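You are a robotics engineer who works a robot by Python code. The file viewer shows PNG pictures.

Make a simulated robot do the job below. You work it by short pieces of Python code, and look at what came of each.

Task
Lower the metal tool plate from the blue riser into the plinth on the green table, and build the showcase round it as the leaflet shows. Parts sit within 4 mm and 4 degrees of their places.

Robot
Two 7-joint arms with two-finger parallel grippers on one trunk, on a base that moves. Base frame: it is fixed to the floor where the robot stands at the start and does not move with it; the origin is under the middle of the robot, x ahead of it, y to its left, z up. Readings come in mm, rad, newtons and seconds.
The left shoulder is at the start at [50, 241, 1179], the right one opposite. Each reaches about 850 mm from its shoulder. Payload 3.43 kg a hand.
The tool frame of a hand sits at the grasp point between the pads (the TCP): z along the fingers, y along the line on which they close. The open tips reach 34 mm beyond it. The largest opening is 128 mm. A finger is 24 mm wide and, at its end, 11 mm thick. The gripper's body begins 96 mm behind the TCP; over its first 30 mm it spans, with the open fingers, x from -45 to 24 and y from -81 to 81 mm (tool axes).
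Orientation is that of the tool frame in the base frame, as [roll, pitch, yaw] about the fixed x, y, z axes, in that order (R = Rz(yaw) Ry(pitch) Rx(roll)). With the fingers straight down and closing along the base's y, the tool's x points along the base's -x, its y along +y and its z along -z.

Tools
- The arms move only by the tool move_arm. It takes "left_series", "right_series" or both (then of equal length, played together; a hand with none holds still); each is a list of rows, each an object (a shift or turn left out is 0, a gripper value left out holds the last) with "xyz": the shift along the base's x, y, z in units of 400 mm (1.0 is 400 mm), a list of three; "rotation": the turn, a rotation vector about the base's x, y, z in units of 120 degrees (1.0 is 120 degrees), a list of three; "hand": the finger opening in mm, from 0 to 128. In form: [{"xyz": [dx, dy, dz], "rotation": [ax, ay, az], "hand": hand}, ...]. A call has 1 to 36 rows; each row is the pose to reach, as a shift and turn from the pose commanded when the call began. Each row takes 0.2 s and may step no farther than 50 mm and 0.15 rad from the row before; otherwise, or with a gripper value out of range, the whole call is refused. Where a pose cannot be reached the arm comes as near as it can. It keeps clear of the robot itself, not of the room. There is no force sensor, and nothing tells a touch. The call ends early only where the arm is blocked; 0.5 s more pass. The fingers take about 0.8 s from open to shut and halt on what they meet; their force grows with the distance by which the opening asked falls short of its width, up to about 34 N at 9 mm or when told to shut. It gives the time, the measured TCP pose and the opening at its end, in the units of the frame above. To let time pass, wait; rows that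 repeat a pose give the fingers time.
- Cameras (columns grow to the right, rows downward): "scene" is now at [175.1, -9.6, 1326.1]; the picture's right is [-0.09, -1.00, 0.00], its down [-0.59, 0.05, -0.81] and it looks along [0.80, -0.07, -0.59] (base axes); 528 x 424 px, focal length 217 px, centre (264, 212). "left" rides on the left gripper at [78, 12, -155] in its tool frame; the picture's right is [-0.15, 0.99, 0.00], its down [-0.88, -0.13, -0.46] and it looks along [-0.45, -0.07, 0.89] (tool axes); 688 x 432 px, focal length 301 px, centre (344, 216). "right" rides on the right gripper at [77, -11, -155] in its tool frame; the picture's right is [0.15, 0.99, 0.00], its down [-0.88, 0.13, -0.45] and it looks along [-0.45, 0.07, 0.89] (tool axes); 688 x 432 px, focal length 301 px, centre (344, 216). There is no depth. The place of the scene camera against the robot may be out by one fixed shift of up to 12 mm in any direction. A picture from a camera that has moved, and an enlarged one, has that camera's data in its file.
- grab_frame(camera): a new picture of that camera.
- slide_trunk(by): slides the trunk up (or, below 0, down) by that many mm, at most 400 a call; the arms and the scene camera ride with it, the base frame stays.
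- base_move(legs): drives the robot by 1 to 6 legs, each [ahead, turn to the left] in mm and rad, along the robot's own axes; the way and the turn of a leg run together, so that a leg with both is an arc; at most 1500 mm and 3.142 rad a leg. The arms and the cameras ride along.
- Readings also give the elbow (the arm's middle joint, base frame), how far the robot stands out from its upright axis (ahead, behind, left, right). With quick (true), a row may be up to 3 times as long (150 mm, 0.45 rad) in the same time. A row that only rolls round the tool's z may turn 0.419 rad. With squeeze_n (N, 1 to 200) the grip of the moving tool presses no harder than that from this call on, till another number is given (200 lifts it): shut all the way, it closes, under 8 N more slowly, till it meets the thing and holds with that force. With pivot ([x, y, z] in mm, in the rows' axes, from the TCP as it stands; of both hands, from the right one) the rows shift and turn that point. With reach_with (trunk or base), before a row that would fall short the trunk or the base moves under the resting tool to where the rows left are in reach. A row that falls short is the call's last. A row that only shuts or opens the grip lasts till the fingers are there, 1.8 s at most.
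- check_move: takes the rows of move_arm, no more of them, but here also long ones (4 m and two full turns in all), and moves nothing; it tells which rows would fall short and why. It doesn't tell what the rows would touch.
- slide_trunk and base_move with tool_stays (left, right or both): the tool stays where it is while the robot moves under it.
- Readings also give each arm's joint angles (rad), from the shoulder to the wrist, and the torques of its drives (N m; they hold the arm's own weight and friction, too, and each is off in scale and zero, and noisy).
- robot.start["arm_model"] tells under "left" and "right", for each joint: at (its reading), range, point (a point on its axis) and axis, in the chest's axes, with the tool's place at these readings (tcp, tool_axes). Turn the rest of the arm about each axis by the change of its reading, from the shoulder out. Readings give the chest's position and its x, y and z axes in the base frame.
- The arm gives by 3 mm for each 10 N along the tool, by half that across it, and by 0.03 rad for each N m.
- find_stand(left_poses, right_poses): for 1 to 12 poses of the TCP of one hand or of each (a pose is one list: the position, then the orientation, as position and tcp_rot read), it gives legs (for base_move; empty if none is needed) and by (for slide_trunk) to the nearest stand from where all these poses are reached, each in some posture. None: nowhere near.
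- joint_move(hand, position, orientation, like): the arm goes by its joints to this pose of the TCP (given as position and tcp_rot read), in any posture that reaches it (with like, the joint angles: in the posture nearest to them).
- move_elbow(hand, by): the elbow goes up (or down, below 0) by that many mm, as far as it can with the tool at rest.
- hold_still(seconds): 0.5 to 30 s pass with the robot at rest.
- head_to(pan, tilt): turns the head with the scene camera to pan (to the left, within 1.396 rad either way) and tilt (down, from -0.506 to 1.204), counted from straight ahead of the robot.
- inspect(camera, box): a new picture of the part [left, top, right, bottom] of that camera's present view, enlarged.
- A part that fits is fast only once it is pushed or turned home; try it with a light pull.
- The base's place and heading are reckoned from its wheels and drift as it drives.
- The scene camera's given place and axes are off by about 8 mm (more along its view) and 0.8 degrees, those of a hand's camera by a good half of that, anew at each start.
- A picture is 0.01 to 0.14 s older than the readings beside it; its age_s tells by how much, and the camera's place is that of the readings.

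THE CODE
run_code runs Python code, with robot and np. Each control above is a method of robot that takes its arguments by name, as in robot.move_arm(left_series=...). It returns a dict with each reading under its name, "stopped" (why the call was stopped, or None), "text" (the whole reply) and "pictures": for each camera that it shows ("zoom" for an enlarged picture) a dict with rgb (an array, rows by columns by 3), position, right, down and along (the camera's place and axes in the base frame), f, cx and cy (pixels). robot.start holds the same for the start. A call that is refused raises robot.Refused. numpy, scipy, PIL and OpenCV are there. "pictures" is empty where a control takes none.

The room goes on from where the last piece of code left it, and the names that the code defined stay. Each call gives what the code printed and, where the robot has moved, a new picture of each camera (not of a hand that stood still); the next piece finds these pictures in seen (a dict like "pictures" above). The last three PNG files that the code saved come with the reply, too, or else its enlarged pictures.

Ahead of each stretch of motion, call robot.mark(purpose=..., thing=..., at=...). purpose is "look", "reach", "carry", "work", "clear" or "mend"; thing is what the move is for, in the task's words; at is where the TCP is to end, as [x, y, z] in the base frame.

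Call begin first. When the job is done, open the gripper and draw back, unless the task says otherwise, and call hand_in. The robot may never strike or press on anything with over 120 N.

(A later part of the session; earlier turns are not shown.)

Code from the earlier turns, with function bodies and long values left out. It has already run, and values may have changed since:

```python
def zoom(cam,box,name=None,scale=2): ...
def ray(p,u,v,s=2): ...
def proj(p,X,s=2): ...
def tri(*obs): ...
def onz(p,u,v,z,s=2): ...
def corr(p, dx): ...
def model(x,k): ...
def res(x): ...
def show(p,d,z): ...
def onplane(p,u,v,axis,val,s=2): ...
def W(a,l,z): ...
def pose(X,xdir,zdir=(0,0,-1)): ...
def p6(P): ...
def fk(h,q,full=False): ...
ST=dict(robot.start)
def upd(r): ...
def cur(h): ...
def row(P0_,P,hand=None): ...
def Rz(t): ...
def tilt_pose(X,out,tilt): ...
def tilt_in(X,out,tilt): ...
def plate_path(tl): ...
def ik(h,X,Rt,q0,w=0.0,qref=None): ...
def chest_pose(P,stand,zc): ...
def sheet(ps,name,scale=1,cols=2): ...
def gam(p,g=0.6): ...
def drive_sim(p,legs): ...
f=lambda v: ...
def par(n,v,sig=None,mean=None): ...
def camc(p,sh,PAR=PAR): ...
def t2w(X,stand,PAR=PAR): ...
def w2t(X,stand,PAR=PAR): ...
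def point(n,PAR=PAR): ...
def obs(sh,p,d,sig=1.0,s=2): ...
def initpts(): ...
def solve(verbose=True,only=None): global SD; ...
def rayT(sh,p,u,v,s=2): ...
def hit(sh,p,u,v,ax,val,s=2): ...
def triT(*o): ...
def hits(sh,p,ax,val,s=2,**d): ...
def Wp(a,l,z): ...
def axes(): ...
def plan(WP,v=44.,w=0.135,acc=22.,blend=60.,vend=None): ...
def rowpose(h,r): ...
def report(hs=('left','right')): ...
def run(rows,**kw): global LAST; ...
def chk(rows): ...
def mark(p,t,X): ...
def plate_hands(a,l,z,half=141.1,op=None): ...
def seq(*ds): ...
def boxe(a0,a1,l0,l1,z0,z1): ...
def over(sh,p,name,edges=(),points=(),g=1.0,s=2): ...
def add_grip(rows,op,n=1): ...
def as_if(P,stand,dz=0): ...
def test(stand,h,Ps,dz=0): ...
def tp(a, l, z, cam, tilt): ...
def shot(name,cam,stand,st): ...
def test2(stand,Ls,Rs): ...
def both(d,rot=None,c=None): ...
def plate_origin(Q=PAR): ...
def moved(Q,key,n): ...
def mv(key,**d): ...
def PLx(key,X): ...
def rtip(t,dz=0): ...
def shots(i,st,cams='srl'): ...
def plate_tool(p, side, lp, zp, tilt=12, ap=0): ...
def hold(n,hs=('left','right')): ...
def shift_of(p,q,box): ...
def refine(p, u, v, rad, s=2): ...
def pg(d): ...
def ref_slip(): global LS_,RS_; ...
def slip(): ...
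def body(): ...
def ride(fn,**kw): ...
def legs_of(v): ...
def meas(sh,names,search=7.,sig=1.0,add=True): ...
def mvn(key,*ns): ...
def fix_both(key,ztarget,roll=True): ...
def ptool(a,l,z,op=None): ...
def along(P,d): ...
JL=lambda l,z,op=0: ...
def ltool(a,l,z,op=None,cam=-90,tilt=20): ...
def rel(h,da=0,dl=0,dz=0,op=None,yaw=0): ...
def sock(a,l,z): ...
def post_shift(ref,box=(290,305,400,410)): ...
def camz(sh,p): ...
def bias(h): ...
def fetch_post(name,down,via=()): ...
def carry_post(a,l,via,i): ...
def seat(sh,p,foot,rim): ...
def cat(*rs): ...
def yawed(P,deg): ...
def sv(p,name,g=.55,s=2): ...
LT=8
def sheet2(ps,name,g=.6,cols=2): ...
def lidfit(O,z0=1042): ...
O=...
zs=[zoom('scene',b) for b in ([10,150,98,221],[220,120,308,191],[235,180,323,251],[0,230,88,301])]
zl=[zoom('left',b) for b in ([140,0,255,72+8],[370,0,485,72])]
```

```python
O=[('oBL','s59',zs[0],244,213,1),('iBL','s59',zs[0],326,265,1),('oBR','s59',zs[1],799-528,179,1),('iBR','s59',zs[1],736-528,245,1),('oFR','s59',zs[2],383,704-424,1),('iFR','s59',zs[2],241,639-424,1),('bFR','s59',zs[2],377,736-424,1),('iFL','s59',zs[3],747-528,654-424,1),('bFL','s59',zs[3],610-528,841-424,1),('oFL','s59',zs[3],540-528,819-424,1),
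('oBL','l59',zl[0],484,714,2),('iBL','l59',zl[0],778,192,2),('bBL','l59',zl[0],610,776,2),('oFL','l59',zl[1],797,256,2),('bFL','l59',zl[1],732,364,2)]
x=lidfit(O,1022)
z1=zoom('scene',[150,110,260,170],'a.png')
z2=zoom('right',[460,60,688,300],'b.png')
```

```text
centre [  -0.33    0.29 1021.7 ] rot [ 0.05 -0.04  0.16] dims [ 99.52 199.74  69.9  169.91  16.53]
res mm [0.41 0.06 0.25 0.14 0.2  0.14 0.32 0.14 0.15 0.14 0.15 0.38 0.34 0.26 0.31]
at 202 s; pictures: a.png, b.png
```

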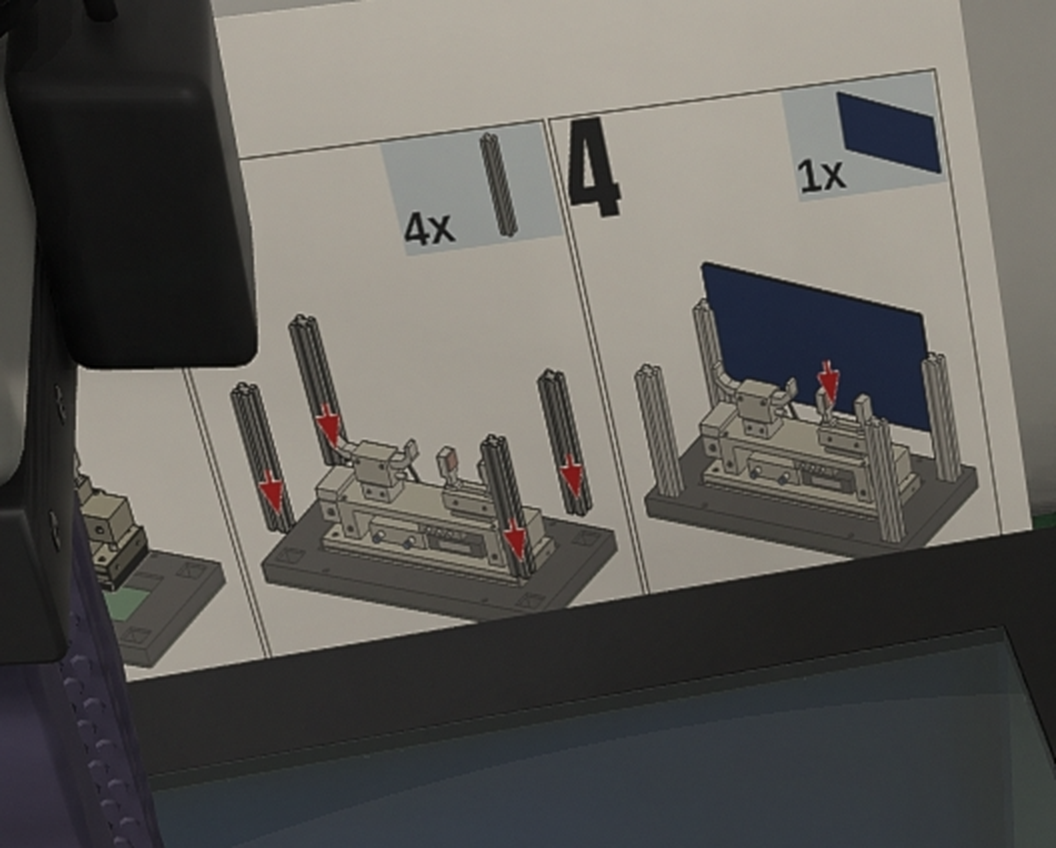

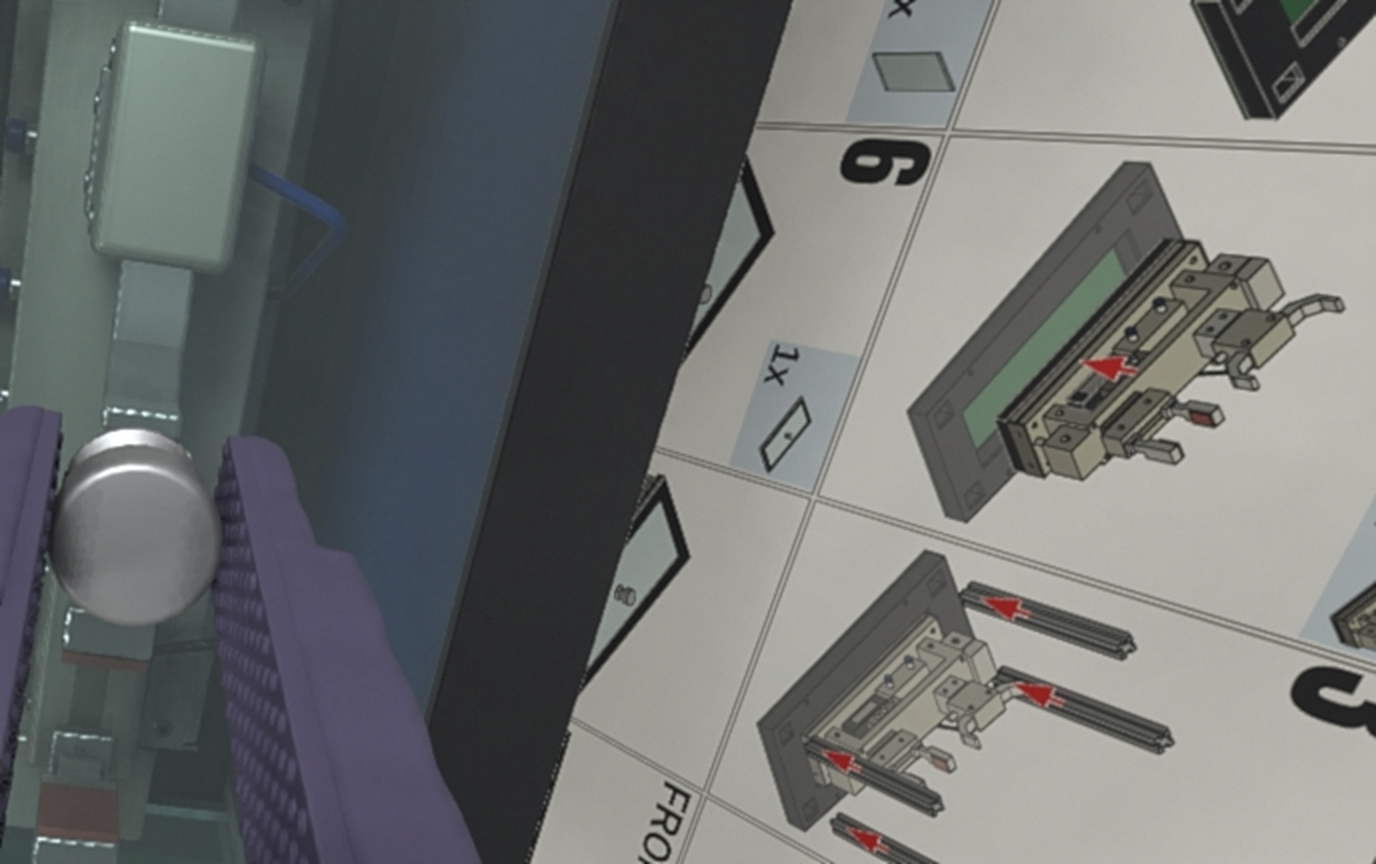

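```python
mark('clear','lid',Wp(-30,-310,1130))
run({'right_series':[{'hand':56.}]})
rows=plan({'right':[tp(-1,-10,1135,90,LT)+(56,),tp(-20,-310,1135,90,15)+(56,)]},v=[30,44],acc=16,blend=30)
chk(rows);r=run(rows)
shots(60,dict(ST),'srl')
t=meas('s60',['sFL','sFR','hF','hB','kR'])+meas('l60',['kR','rbFR','rbBR'])+meas('r60',['hF','hB'])
solve(False);A_,L_=axes()
zs=[zoom('scene',b) for b in ([10,150,98,221],[220,120,308,191],[235,180,323,251],[0,230,88,301])]
sheet2(zs,'a.png')
ps=zoom('scene',[0,100,330,365]);sv(ps,'b.png',.7)
pr=zoom('right',[170,0,520,220]);sv(pr,'c.png',.7)
```

```text
right T [  -0.97    0.09 1058.9 ] off [ 0.99  0.85 -1.6 ] [-0.04 -0.09  0.11] open 56.1 q [1.944, -0.03, -1.665, 1.398, -1.148, 1.401, -0.281] tq [12.95, 2.55, 6.07, -1.51, -0.04, -0.27, 0.07]
chest [213.3, 149.3, 1185.1] base [210.7, 149.8, -0.488] t 203.1
12 rows: every row is in reach
right T [ -20.01 -308.94 1133.9 ] off [-0.01  1.06 -1.1 ] [-0.27 -0.25  0.07] open 56.1 q [1.988, 0.909, -1.532, 1.785, -1.061, 1.67, -0.71] tq [11.46, -2.5, 5.51, -1.74, 0.09, -0.17, 0.11]
chest [213.5, 149.3, 1185.1] base [210.7, 149.8, -0.488] t 206.0
s60 sFL shift mm [ 0.08 -0.69] score 1.08 
s60 sFR shift mm [ 0.14 -0.55] score 0.94 
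s60 hF shift mm [ 0.09 -0.5 ] score 1.07 
s60 hB shift mm [ 0.1  -0.43] score 1.00 
s60 kR shift mm [ 0.06 -0.74] score 1.06 
l60 kR shift mm [-0.34  0.63] score 1.10 
l60 rbFR shift mm [-0.64  0.6 ] score 0.61 
l60 rbBR shift mm [-0.87  0.65] score 0.90 
r60 hF shift mm [-1.19 -0.07] score 0.98 
r60 hB shift mm [-1.14  0.17] score 1.09
at 206 s; pictures: scene, right, a.png, b.png, c.png
```

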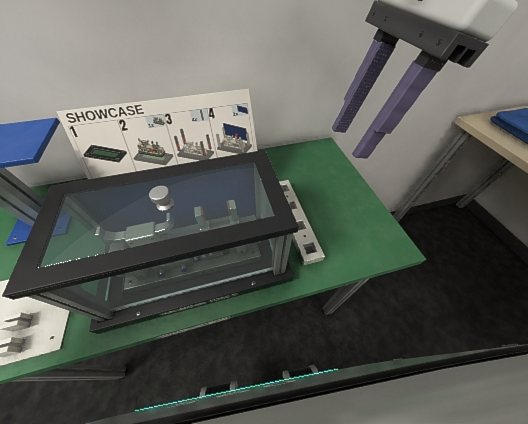

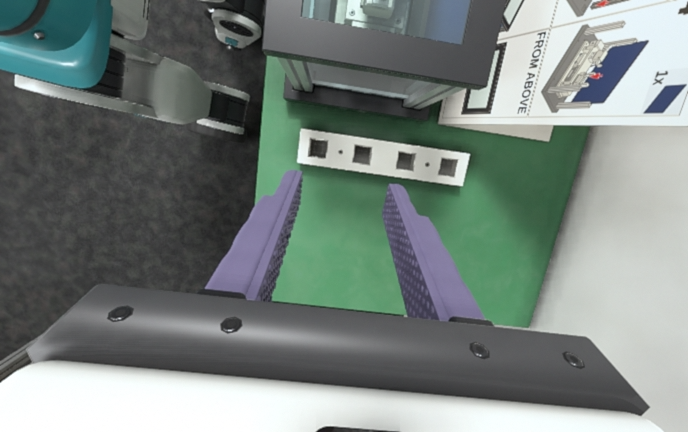

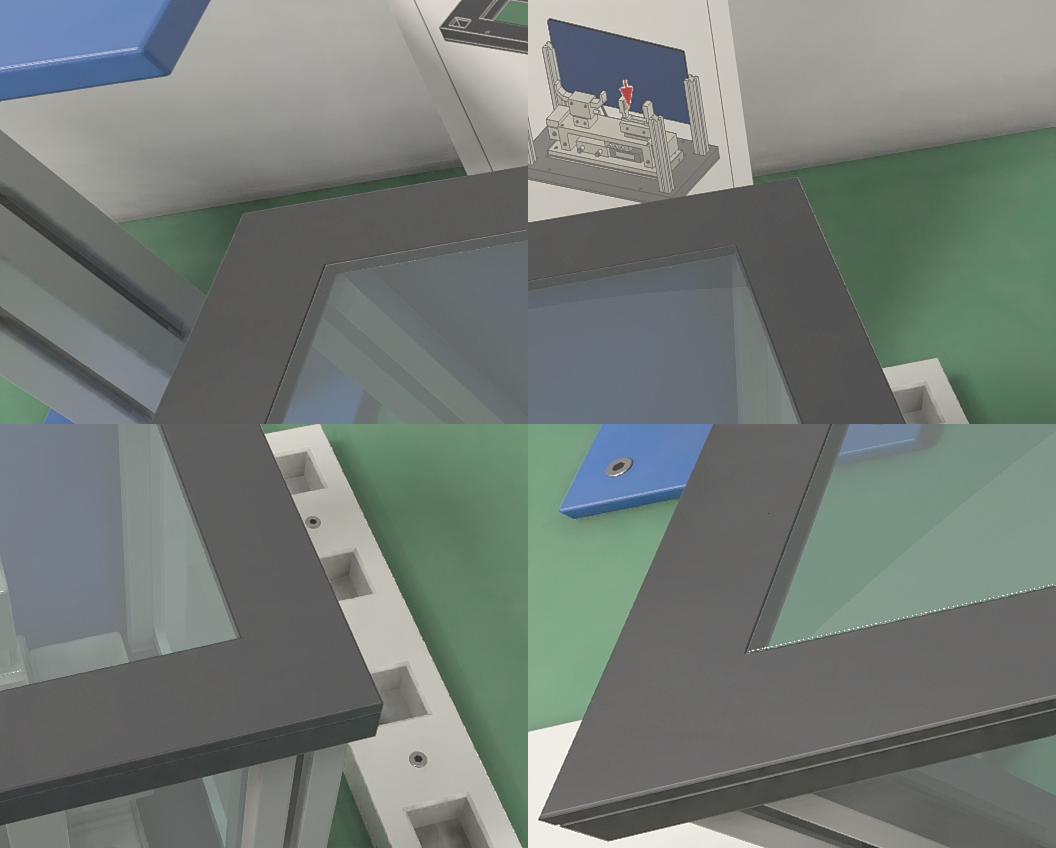

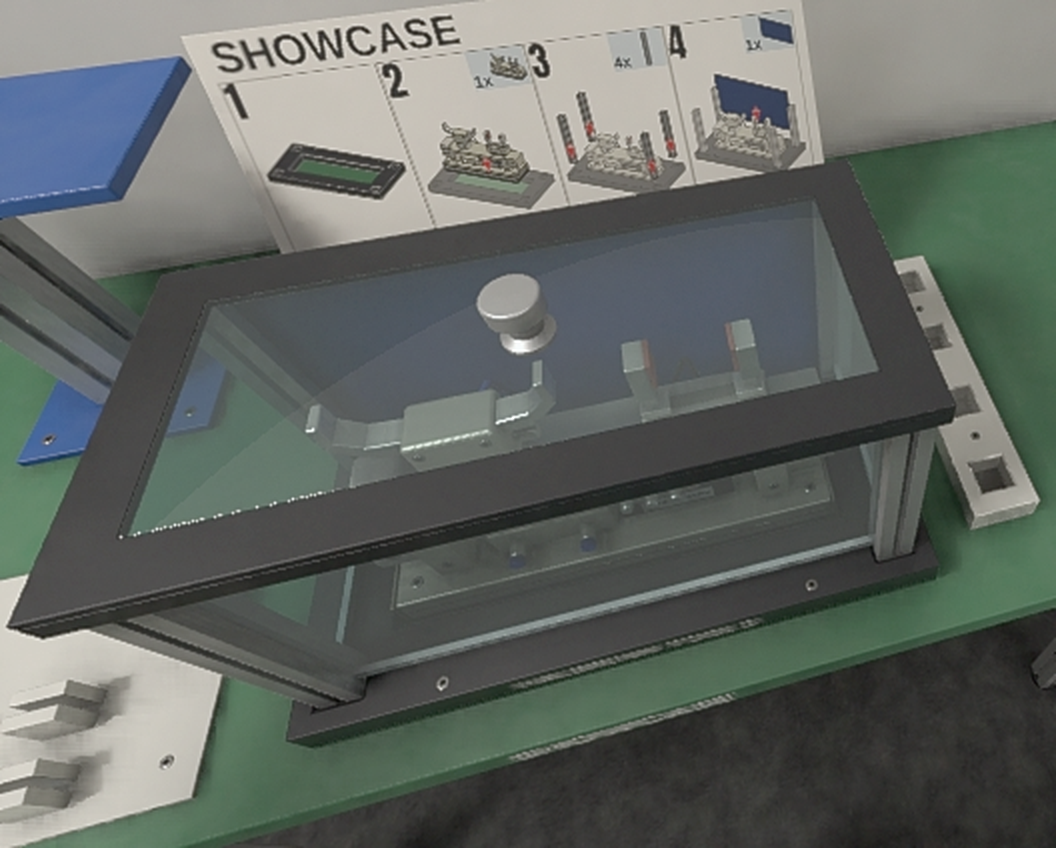

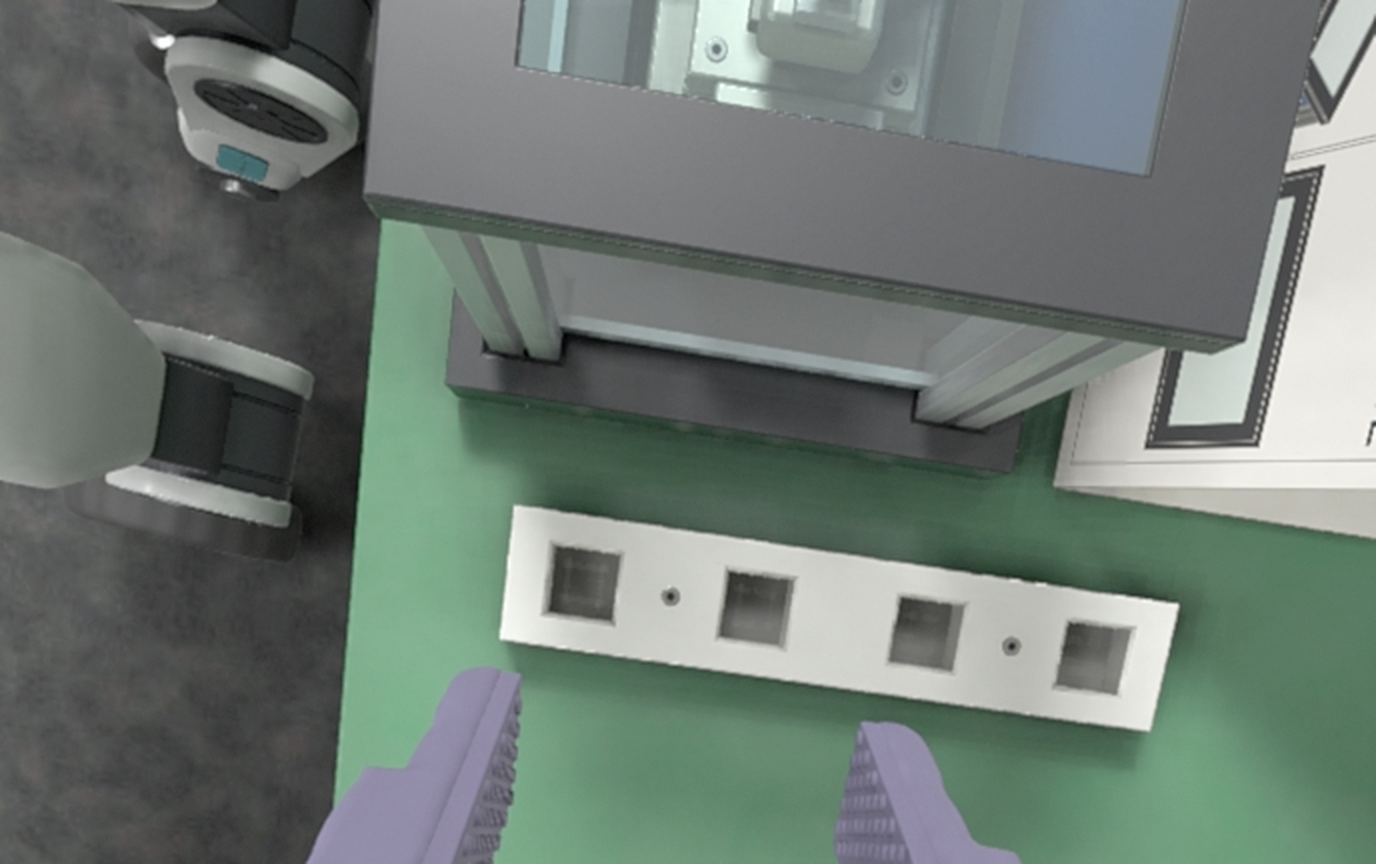

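Request:
hand_in()

```text
Handed in.
```

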